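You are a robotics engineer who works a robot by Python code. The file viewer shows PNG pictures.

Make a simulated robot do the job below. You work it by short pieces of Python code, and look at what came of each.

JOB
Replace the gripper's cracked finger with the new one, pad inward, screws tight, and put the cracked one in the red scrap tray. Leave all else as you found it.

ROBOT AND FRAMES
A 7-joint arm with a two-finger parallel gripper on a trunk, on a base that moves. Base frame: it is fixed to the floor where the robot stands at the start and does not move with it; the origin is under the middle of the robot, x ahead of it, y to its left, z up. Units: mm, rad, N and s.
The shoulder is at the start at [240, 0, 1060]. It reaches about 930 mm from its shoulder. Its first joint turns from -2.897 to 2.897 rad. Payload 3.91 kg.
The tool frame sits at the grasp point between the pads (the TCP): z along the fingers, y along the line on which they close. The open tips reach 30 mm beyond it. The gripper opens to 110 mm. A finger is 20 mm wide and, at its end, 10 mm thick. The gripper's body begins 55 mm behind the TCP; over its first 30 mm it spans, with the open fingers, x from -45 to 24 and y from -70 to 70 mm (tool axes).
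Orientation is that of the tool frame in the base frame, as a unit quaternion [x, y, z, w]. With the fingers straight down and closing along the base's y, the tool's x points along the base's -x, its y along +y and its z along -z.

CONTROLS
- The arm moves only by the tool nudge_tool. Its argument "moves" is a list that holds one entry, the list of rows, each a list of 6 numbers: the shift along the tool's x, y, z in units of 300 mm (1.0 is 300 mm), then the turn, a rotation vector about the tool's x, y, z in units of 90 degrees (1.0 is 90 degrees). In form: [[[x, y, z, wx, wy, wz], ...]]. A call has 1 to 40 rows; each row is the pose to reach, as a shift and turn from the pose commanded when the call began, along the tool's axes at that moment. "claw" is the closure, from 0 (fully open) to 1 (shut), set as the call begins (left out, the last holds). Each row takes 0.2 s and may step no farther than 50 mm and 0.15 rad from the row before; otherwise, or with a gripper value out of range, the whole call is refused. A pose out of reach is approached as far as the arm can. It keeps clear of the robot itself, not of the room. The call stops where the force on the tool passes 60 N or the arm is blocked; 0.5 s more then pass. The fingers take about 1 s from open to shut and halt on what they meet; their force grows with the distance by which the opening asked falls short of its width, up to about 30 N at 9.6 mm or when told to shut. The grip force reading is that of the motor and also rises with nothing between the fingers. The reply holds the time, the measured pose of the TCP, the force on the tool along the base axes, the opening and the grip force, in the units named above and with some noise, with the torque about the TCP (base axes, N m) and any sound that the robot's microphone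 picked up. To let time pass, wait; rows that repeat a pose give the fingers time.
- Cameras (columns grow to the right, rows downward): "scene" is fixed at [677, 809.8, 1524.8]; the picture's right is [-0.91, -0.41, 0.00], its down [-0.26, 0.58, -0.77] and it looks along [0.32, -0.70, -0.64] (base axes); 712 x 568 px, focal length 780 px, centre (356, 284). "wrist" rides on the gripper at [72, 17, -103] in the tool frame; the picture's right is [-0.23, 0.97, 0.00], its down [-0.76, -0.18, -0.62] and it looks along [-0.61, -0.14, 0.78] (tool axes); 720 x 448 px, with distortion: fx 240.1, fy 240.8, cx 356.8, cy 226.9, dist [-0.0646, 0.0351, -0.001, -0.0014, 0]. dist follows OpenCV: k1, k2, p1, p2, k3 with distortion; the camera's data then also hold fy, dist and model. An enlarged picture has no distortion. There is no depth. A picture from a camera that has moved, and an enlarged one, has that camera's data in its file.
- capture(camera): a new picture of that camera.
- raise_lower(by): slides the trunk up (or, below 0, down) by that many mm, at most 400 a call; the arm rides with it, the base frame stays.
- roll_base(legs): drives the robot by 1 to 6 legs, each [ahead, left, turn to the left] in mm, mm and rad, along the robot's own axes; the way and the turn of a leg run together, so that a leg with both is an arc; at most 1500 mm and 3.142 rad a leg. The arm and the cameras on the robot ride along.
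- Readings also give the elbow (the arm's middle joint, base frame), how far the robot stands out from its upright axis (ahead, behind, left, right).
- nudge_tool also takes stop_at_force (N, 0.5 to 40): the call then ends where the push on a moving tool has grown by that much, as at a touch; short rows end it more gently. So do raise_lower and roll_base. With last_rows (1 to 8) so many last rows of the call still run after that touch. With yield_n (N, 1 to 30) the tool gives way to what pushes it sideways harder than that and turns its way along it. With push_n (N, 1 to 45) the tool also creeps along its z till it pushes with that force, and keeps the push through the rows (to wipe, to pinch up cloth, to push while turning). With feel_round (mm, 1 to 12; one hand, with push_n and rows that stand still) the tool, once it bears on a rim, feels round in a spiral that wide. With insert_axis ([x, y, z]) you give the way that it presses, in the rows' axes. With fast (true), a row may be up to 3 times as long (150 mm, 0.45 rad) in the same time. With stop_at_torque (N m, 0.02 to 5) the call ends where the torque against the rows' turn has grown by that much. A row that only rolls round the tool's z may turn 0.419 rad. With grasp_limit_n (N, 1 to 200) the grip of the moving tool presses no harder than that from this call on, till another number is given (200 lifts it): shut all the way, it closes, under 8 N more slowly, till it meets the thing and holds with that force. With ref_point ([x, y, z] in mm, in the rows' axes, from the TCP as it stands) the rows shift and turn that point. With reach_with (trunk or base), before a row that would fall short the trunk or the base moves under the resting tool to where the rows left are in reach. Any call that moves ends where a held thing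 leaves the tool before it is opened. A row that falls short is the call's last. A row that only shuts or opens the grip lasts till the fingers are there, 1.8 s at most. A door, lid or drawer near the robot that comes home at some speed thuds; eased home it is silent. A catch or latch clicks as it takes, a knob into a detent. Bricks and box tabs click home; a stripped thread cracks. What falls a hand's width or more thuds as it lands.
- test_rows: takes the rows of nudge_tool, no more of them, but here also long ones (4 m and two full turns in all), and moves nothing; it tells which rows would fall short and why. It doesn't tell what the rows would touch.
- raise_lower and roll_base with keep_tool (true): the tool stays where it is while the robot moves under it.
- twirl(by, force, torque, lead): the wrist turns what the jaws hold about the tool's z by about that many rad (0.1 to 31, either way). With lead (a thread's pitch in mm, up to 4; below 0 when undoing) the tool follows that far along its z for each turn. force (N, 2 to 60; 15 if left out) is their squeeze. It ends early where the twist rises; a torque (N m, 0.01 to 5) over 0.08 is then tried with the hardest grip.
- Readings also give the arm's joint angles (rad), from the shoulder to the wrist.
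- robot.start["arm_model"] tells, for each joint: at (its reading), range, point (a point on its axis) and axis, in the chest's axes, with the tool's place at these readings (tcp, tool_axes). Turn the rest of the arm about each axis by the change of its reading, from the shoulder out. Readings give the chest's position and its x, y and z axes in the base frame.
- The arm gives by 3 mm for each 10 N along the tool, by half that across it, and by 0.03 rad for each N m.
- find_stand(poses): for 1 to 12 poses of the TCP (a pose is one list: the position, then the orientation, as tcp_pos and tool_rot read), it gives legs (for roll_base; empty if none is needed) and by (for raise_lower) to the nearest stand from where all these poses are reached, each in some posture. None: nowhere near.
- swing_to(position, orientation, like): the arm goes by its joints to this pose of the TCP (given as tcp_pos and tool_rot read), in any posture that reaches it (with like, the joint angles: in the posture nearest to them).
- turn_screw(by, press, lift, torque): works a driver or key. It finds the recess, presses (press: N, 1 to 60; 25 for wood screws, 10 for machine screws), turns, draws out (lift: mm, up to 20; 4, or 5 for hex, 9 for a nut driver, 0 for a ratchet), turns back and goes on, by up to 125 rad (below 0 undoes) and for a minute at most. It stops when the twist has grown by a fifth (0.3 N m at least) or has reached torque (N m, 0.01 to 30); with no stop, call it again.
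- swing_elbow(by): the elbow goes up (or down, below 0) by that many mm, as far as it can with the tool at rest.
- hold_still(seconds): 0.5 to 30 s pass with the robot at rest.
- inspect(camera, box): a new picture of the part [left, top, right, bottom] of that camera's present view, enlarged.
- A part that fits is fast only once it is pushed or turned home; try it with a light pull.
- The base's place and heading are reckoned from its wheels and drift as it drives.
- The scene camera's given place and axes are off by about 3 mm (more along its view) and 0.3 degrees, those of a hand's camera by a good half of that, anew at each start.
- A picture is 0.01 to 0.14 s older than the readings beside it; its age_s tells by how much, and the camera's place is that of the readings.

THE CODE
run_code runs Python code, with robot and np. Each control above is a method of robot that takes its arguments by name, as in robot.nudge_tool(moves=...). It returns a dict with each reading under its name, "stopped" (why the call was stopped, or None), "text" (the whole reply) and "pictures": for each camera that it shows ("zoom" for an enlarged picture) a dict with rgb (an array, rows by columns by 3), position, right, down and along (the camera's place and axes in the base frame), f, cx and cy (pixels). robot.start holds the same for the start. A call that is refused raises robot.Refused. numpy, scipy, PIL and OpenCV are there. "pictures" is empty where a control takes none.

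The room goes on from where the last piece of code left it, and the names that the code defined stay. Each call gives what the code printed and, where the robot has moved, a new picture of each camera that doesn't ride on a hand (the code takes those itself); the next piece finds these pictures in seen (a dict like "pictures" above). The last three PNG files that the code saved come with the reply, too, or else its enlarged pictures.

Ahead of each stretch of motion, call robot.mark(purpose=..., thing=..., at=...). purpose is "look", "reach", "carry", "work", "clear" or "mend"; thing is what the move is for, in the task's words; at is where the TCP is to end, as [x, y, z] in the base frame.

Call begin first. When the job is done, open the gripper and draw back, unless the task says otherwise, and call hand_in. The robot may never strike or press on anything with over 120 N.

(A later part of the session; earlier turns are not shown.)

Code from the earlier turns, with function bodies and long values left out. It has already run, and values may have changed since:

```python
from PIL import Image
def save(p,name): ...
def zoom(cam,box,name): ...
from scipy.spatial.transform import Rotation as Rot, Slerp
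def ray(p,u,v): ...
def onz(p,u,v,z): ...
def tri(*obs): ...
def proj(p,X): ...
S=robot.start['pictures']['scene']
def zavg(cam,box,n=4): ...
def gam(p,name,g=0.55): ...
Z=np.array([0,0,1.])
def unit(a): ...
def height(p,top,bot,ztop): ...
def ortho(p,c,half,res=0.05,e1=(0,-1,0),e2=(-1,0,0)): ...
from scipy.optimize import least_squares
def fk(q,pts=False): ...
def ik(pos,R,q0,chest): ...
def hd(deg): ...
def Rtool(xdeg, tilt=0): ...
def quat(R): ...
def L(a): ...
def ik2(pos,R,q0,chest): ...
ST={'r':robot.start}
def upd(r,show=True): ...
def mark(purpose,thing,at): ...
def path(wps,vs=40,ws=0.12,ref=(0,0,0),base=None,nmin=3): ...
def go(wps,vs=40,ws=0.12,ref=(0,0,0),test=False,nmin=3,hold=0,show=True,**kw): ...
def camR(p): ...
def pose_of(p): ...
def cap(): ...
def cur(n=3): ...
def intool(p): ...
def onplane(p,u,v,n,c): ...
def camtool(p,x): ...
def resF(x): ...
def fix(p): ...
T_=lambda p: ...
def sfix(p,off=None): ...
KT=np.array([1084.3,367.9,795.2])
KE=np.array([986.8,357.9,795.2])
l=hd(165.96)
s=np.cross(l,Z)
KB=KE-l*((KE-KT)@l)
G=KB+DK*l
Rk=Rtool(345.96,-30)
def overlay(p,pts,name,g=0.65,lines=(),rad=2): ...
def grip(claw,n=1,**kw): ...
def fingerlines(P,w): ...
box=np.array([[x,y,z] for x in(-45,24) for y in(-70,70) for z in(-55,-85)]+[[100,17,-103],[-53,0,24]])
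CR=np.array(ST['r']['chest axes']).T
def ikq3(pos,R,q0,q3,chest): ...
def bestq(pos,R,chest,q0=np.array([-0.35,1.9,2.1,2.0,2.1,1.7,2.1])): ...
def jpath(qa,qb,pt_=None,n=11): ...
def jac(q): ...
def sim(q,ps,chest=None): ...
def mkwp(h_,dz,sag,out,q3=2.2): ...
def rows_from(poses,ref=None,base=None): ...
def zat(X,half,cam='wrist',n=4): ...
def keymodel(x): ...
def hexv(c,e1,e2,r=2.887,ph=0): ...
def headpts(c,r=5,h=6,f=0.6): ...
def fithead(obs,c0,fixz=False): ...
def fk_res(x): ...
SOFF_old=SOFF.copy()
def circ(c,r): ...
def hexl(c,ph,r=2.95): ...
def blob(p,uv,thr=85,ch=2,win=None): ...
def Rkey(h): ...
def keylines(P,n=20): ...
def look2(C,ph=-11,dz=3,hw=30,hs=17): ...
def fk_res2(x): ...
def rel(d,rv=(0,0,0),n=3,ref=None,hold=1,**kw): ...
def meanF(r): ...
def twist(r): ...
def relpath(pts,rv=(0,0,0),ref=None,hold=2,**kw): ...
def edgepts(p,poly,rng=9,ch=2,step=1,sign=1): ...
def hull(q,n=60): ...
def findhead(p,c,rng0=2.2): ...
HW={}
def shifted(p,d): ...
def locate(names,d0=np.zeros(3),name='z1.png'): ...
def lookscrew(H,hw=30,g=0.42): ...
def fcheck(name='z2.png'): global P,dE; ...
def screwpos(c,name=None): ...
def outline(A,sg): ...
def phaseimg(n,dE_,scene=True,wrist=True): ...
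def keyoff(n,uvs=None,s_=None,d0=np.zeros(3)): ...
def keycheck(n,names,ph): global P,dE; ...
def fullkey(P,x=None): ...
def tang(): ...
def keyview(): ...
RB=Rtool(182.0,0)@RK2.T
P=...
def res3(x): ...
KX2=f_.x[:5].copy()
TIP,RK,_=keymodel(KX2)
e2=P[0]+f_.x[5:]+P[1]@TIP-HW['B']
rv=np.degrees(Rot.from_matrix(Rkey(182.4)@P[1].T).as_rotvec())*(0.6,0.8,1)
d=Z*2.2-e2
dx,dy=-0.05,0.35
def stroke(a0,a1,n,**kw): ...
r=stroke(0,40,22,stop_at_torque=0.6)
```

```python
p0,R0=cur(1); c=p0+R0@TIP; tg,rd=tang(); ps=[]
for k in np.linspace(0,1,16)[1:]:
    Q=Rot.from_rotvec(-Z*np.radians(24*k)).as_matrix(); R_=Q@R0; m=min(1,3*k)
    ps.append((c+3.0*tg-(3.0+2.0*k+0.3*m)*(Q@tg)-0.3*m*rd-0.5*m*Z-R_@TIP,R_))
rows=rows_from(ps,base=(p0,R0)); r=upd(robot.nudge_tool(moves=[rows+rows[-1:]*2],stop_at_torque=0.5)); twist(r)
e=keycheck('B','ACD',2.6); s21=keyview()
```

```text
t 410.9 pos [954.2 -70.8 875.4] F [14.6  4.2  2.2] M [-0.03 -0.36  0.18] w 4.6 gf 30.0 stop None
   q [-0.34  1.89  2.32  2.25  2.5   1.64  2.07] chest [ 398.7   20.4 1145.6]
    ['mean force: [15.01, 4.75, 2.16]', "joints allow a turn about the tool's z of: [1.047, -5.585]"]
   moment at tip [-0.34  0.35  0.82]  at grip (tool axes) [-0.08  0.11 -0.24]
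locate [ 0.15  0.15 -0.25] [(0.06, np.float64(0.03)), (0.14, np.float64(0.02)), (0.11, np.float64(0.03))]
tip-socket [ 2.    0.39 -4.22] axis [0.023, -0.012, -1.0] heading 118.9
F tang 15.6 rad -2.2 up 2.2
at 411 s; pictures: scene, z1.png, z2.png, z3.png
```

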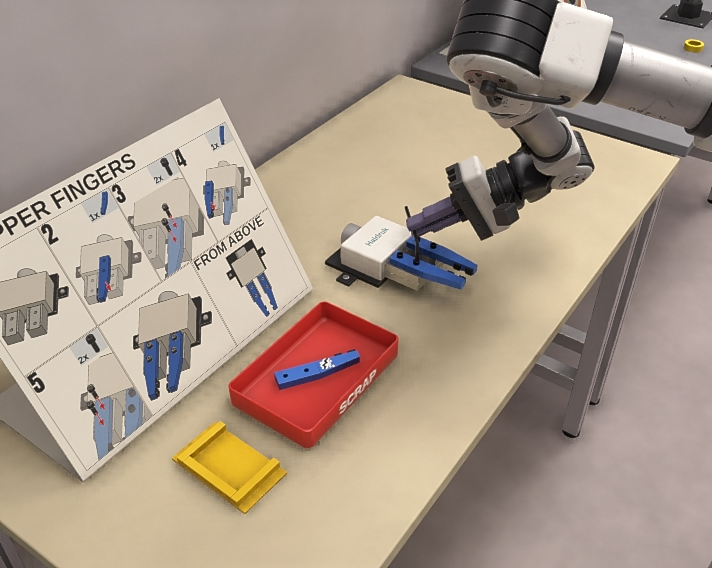

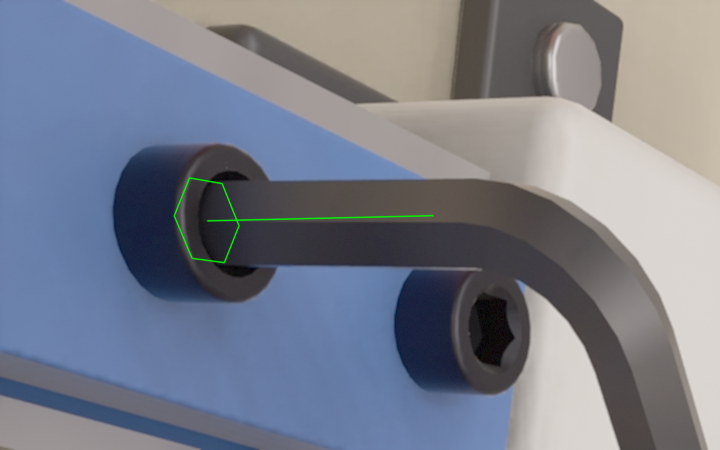

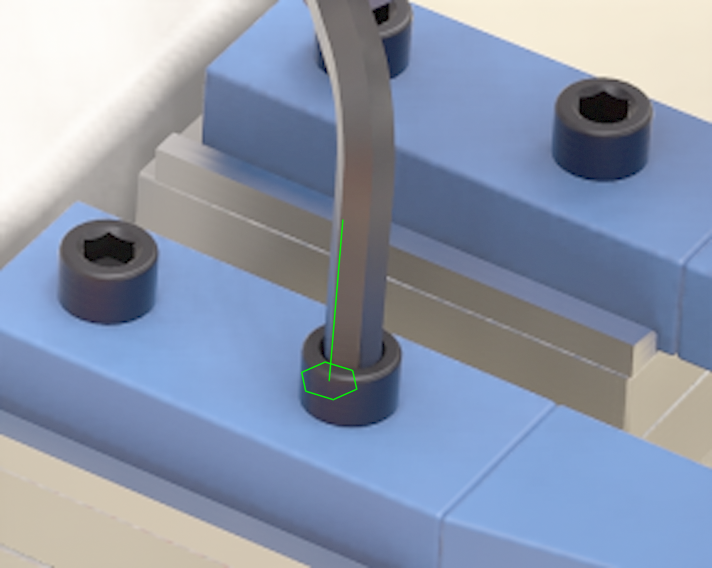

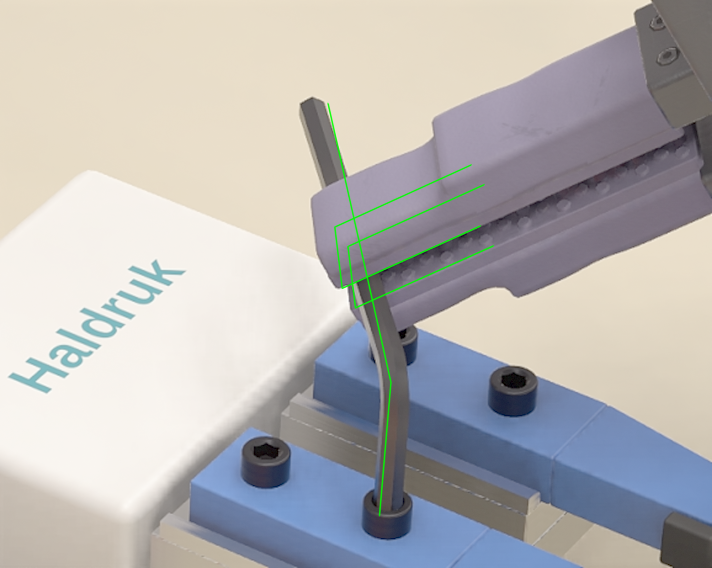

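```python
p0,R0=cur(1); c=p0+R0@TIP; tg,rd=tang(); ps=[]
mark('clear','outer screw',p0+Z*14)
for k,z in ((0.25,0),(0.5,0),(0.75,0),(0.95,0.1),(1,0.5),(1,1.3),(1,2.5),(1,4),(1,6.5),(1,10),(1,14)):
    R_=Rot.from_rotvec(Z*np.radians(4.3*k)).as_matrix()@R0; ps.append((c+k*(5.0*tg-0.4*rd)+z*Z-R_@TIP,R_))
rows=rows_from(ps,base=(p0,R0)); r=upd(robot.nudge_tool(moves=[rows+rows[-1:]]))
P=cur(1); dE=locate('BCD',np.array([0.5,-1.3,0]))
w20=zavg('wrist',[270,110,334,150],6); gam(w20,'z1.png',0.45)
gam({'rgb':np.hstack([phaseimg('B',dE),phaseimg('A',dE,wrist=False)])},'z2.png',0.35)
s21=keyview()
```

```text
t 413.4 pos [957.2 -72.6 888.3] F [ 0.1  0.5 -0.9] M [-0.01 -0.02 -0.03] w 4.1 gf 29.6 stop None
   q [-0.33  1.9   2.27  2.23  2.4   1.66  2.08] chest [ 397.9   19.  1145.7]
    ["joints allow a turn about the tool's z of: [1.047, -5.585]"]
locate [-0.02 -0.75  0.2 ] [(0.03, np.float64(0.03)), (0.12, np.float64(0.04)), (0.11, np.float64(0.03))]
F tang 0.3 rad 0.4 up -0.9
at 413 s; pictures: scene, z1.png, z2.png, z3.png
```

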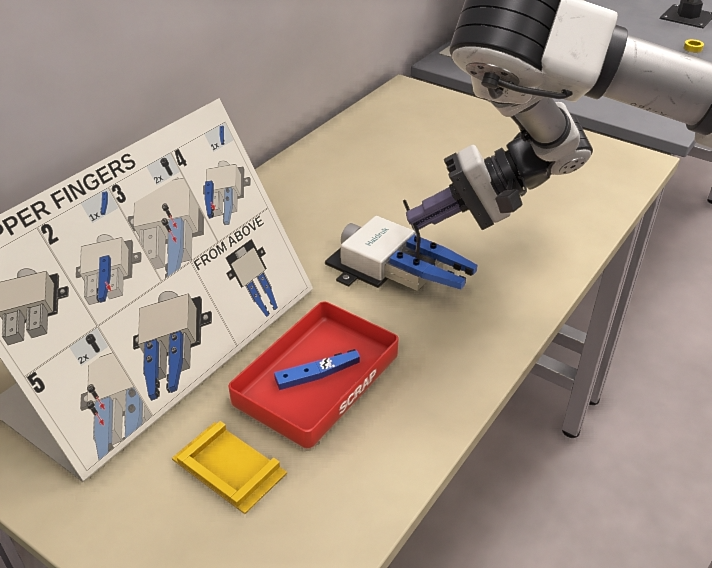

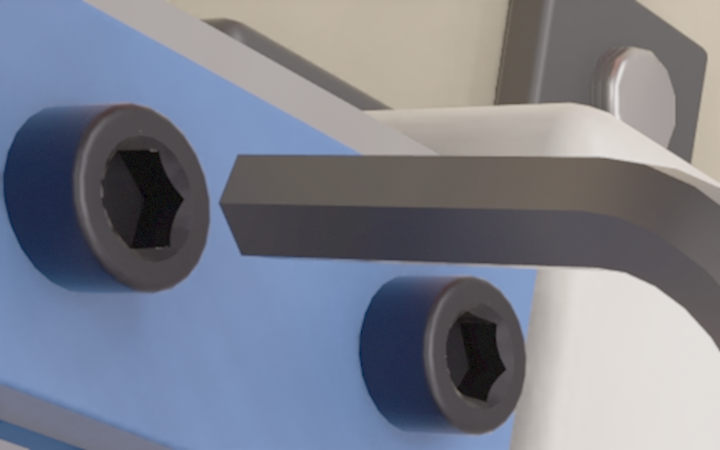

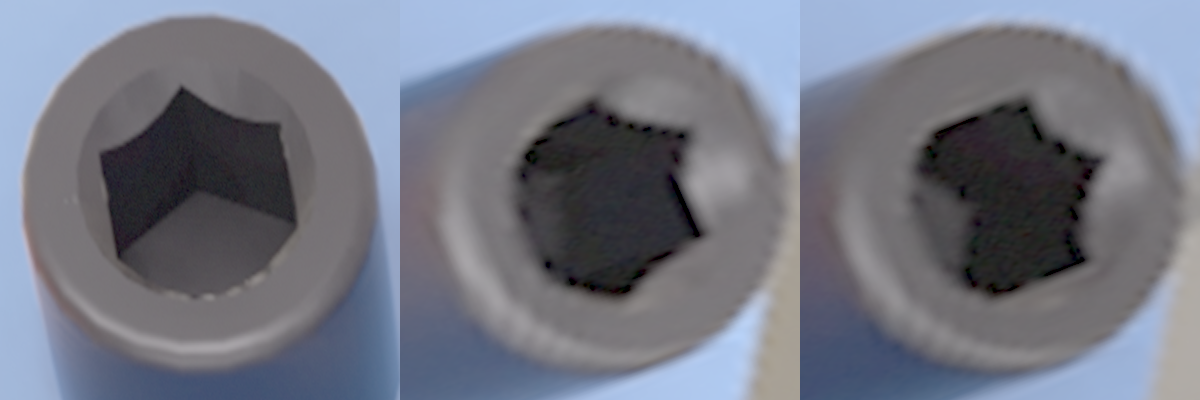

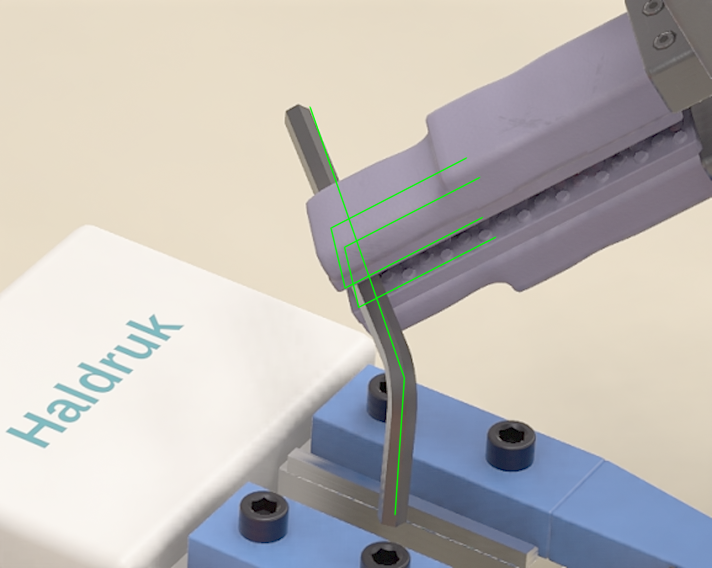

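```python
def res4(x):
    tp,Rr,b=keymodel(x); q=proj(T_(w20),hexv(tp,Rr[:,0],Rr[:,1]))
    r=list((q[[0,5,4]]-np.array([(238,154),(219,203),(241,254)])).ravel())
    q2=proj(T_(w20),hexv(tp-Rr[:,2]*20,Rr[:,0],Rr[:,1]))
    for i,pt_ in ((0,(560,156.5)),(5,(560,210)),(4,(560,266))):
        u_=unit(q2[i]-q[i]); e=np.array(pt_)-q[i]; r.append(u_[0]*e[1]-u_[1]*e[0])
    r+=list((proj(sfix(s21),P[0]+dE+P[1]@(b-92.3*Rr[:,0]))-(297,114))/3)
    return np.r_[r,(x-KX2)/np.array([1,1,0.06,0.01,0.3])]
f_=least_squares(res4,KX2); print(f_.x,np.degrees(f_.x[2:4]),f_.fun)
KX2=f_.x.copy(); TIP,RK,BK=keymodel(KX2)
Rrest=np.column_stack([-l,np.cross(s,-l),s]); Rp=Rrest@RK.T; pp_=KB-Rp@BK; print(pp_,np.degrees(Rot.from_matrix(Rk.T@Rp).as_rotvec()))
CH=np.array(ST['r']['chest position']); qa=np.array(ST['r']['joint angles'])
p0,R0=cur(1); t=p0+R0@TIP
qb,e=ikq3(pp_+Z*8,Rp,np.array([-1.15,1.53,1.93,1.49,2.12,1.31,-0.26]),2.0,CH); print(qb,e)
te=pp_+Z*8+Rp@TIP; t1=t+Z*12; t2=te+Z*33+np.array([-3,-8,0])
wp=[(t1,R0)]
for f in (0.2,0.4,0.6,0.8):
    wp.append((t1+(t2-t1)*f+np.array([-5,0,38])*np.sin(np.pi*f)**0.7,CR@fk(qa+(qb-qa)*f)[1]))
wp+=[(t2,Rp),(te,Rp)]
ps=go(wp,vs=35,ws=0.145,ref=TIP,test=True); Q=sim(qa,ps); print(Q[-1],Q.max(0))
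print([(round((p_+box@R_.T)[:,2].min()),round((p_+box@R_.T)[:,0].max())) for p_,R_ in ps])
if 'every row' in robot.test_rows(moves=[rows_from(ps)])['text']:
    mark('carry','hex key back to its rest',pp_); go(wp,vs=35,ws=0.145,ref=TIP,hold=1)
    wk5=zavg('wrist',[250,100,470,240]); overlay(fix(wk5),[KT,KE,G],'z1.png',lines=[[KT,KB,KE]])
    sf5=zavg('scene',[180,405,290,493]); overlay(sfix(sf5,SOFF_old),[KT,KE,G],'z2.png',lines=[[KT+8*Z,KB+8*Z,KE+8*Z]]); print(cur(1)[0]-pp_)
```

```text
[39.17 26.97  0.11  1.01 32.71] [ 6.18 57.82] [-0.38 -0.09 -0.31 -0.34  0.5   1.09  0.32  0.34 -0.15 -0.67 -0.17 -0.07  0.94  0.74 -2.33 -0.64]
[1037.56  330.49  817.89] [ 2.18 -6.18 -0.12]
[-1.03  1.6   2.    1.43  2.02  1.39 -0.33] 3.460932350908606e-15
30 every row is in reach
[-1.11  1.28  1.63  1.43  2.39  1.65 -0.14] [-0.34  1.94  2.25  2.24  2.39  1.74  2.09]
[(864, 1000), (875, 1005), (884, 1013), (892, 1022), (900, 1030), (907, 1037), (914, 1040), (921, 1042), (928, 1042), (934, 1041), (941, 1038), (942, 1040), (939, 1044), (936, 1046), (934, 1048), (933, 1047), (933, 1046), (931, 1047), (926, 1052), (918, 1056), (911, 1060), (903, 1063), (897, 1066), (889, 1068), (878, 1086), (866, 1103), (852, 1119), (833, 1128), (816, 1129), (811, 1129)]
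t 419.8 pos [1039.8  328.9  827.4] F [-0.3  0.7  0.5] M [-0.02  0.01 -0.01] w 4.1 gf 29.8 stop None
   q [-1.11  1.29  1.63  1.43  2.39  1.65 -0.14] chest [ 397.9   19.  1145.5]
    ["joints allow a turn about the tool's z of: [3.316, -3.142]"]
[ 2.13 -0.01  9.17]
at 420 s; pictures: scene, z1.png, z2.png
```

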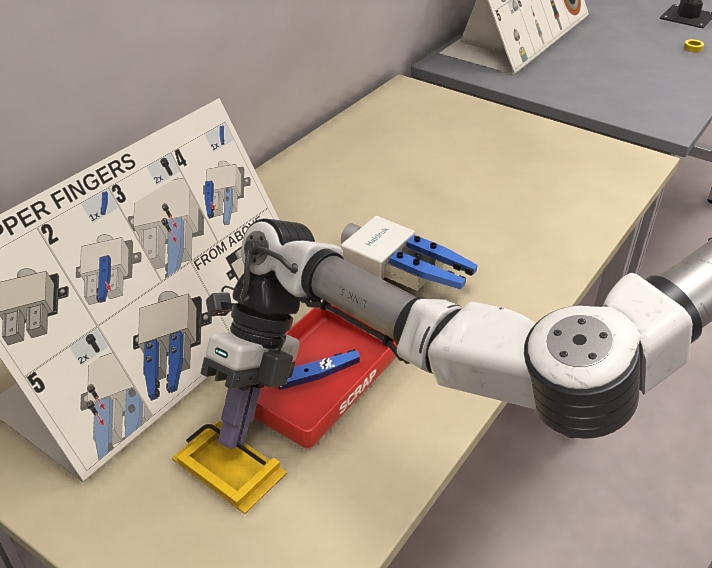

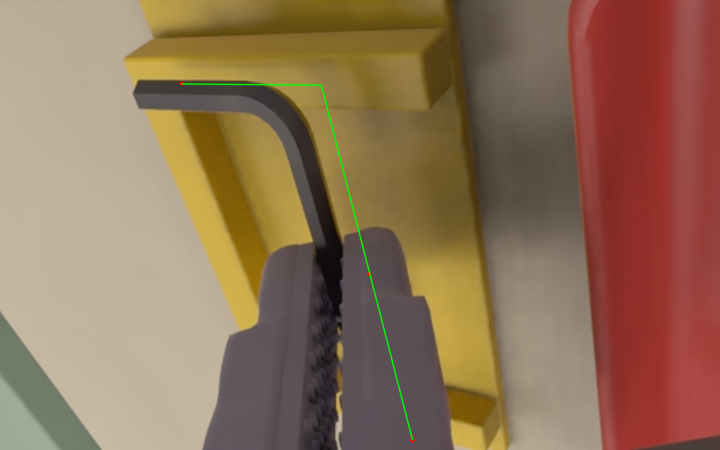

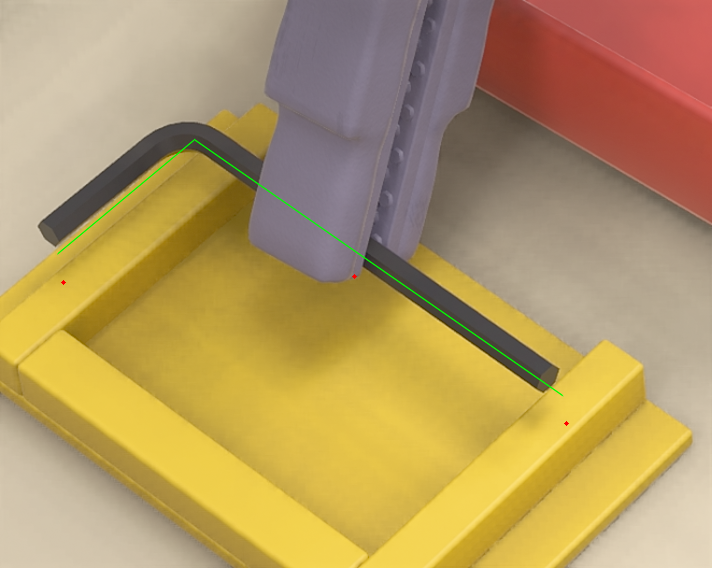

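```python
r=relpath([(-0.9,0.2,-1.5),(-1.7,0.4,-3.5)]+[(-1.9,0.4,-z) for z in (5.2,6.6,7.6,8.4,9.1,9.8,10.4,11)],stop_at_force=2.0)
print(cur(1)[0]-pp_)
sf5=zavg('scene',[180,405,290,493]); overlay(sfix(sf5,SOFF_old),[KT,KE,G],'z1.png')
if (r['stopped'] or meanF(r)[2]>0.8) and (cur(1)[0]-pp_)[2]<3:
    mark('clear','hex key',pp_-40*Rp[:,2])
    grip(1-12/110,1)
    sf6=zavg('scene',[180,405,290,493]); overlay(sfix(sf6,SOFF_old),[KT,KE,G],'z2.png')
```

```text
t 422.2 pos [1037.1  331.1  818.5] F [-0.1  0.3  0.6] M [ 0.   -0.01  0.01] w 4.1 gf 30.0 stop stopped in row 10: the force on the tool changed by as much as was asked; the commanded pose now lies on the row's line, as far along as the tool got
   q [-1.11  1.26  1.63  1.42  2.42  1.64 -0.13] chest [ 398.5   19.1 1146.4]
    ["joints allow a turn about the tool's z of: [3.316, -3.142]", "stopped in row 10: the force on the tool changed by as much as was asked; the commanded pose now lies on the row's line, as far along as the tool got"]
[ 0.63  1.76 -0.35]
t 423.0 pos [1037.7  331.5  817.8] F [ 1.1 -1.   1.3] M [0.04 0.02 0.02] w 11.8 gf 0.0 stop None
   q [-1.11  1.26  1.62  1.42  2.42  1.65 -0.13] chest [ 398.5   19.  1146.4]
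    ['mean force: [0.35, 0.06, 0.59]', "joints allow a turn about the tool's z of: [3.316, -3.142]"]
at 423 s; pictures: scene, z1.png, z2.png
```

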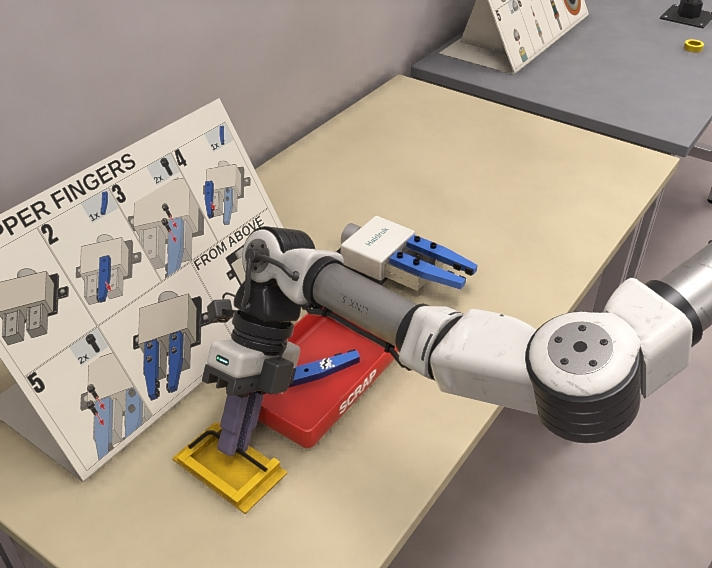

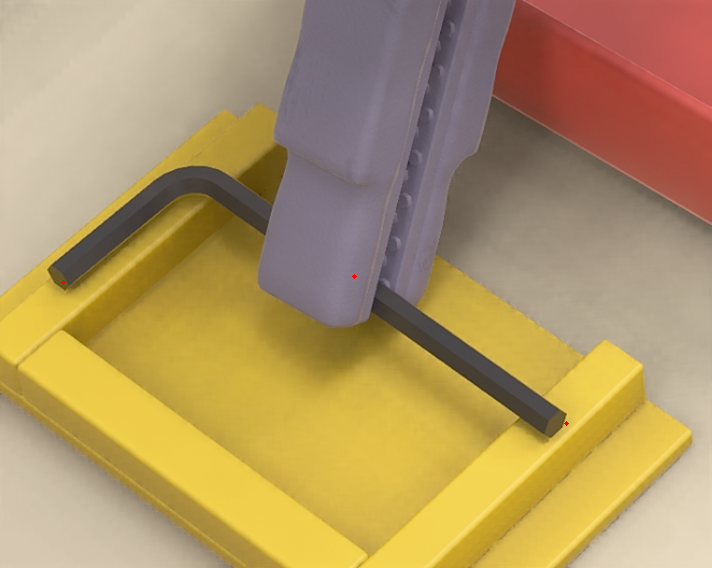

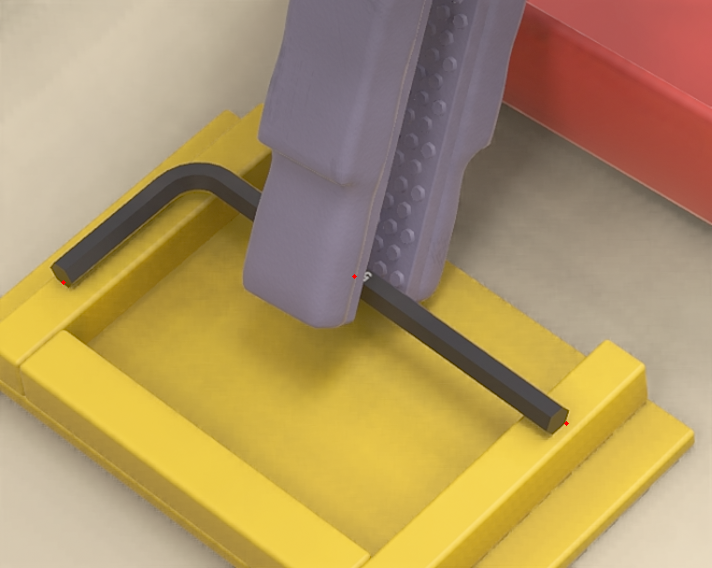

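```python
zF=zavg('scene',[320,200,490,310]); gam(zF,'z1.png',0.85)
p0,R0=cur(1); end=np.array([930,250,1000.])
mark('clear','hex key',end)
upd(robot.nudge_tool(moves=[[[0,0,-z/300,0,0,0] for z in (4,14,30,50)]]))
go([(end,Rtool(346,-10))],vs=35,claw=0.0)
Sf=zavg('scene',[0,0,712,568],3); save(cap(),'z3.png')
Image.fromarray(np.clip(128+Sf['rgb']-np.asarray(S['rgb'],float),0,255).astype(np.uint8)).save('z2.png')
```

```text
t 424.3 pos [1037.4  304.3  859.1] F [-0.2  0.  -0.3] M [ 0.02 -0.02 -0.01] w 12.4 gf 0.0 stop None
   q [-1.09  1.35  1.63  1.51  2.32  1.71 -0.2 ] chest [ 397.5   18.3 1145. ]
    ["joints allow a turn about the tool's z of: [3.316, -3.142]"]
t 426.3 pos [ 929.   250.4 1001.7] F [ 0.2 -0.5  0.6] M [0.01 0.02 0.  ] w 110.0 gf 0.0 stop None
   q [-1.4   1.61  1.45  1.92  1.66  1.72 -0.27] chest [ 398.3   18.6 1147. ]
    ["joints allow a turn about the tool's z of: [3.142, -2.793]"]
at 426 s; pictures: scene, z1.png, z3.png, z2.png
```

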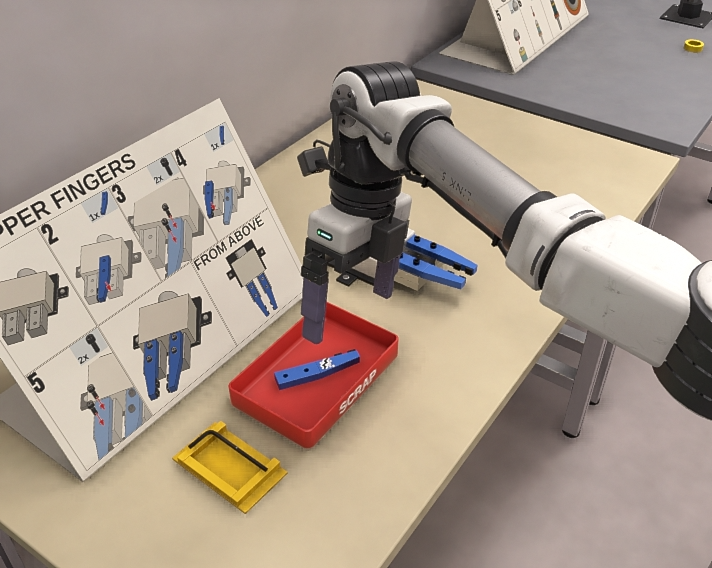

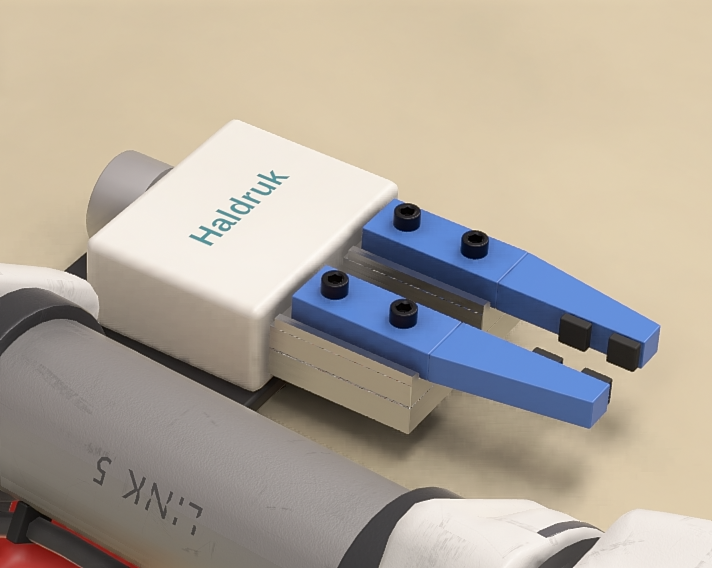

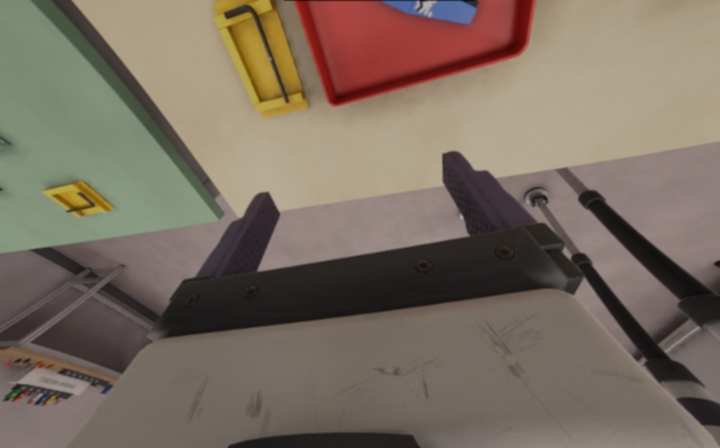

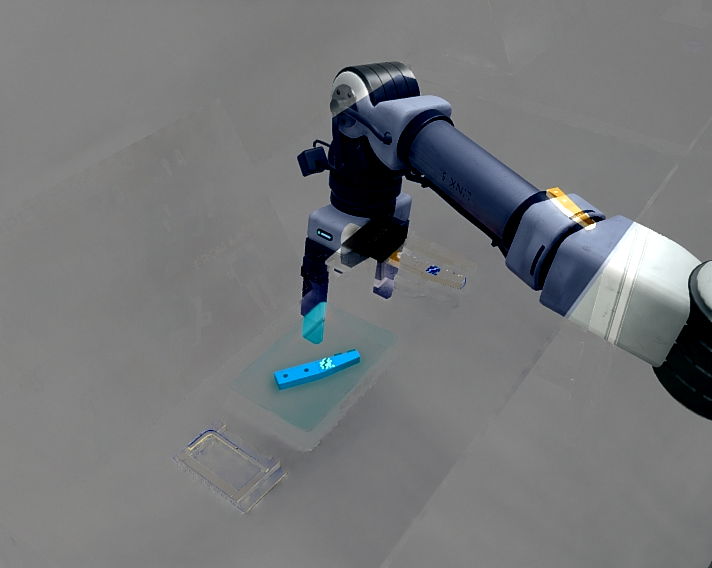

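Request:
hand_in()

```text
Handed in.
```

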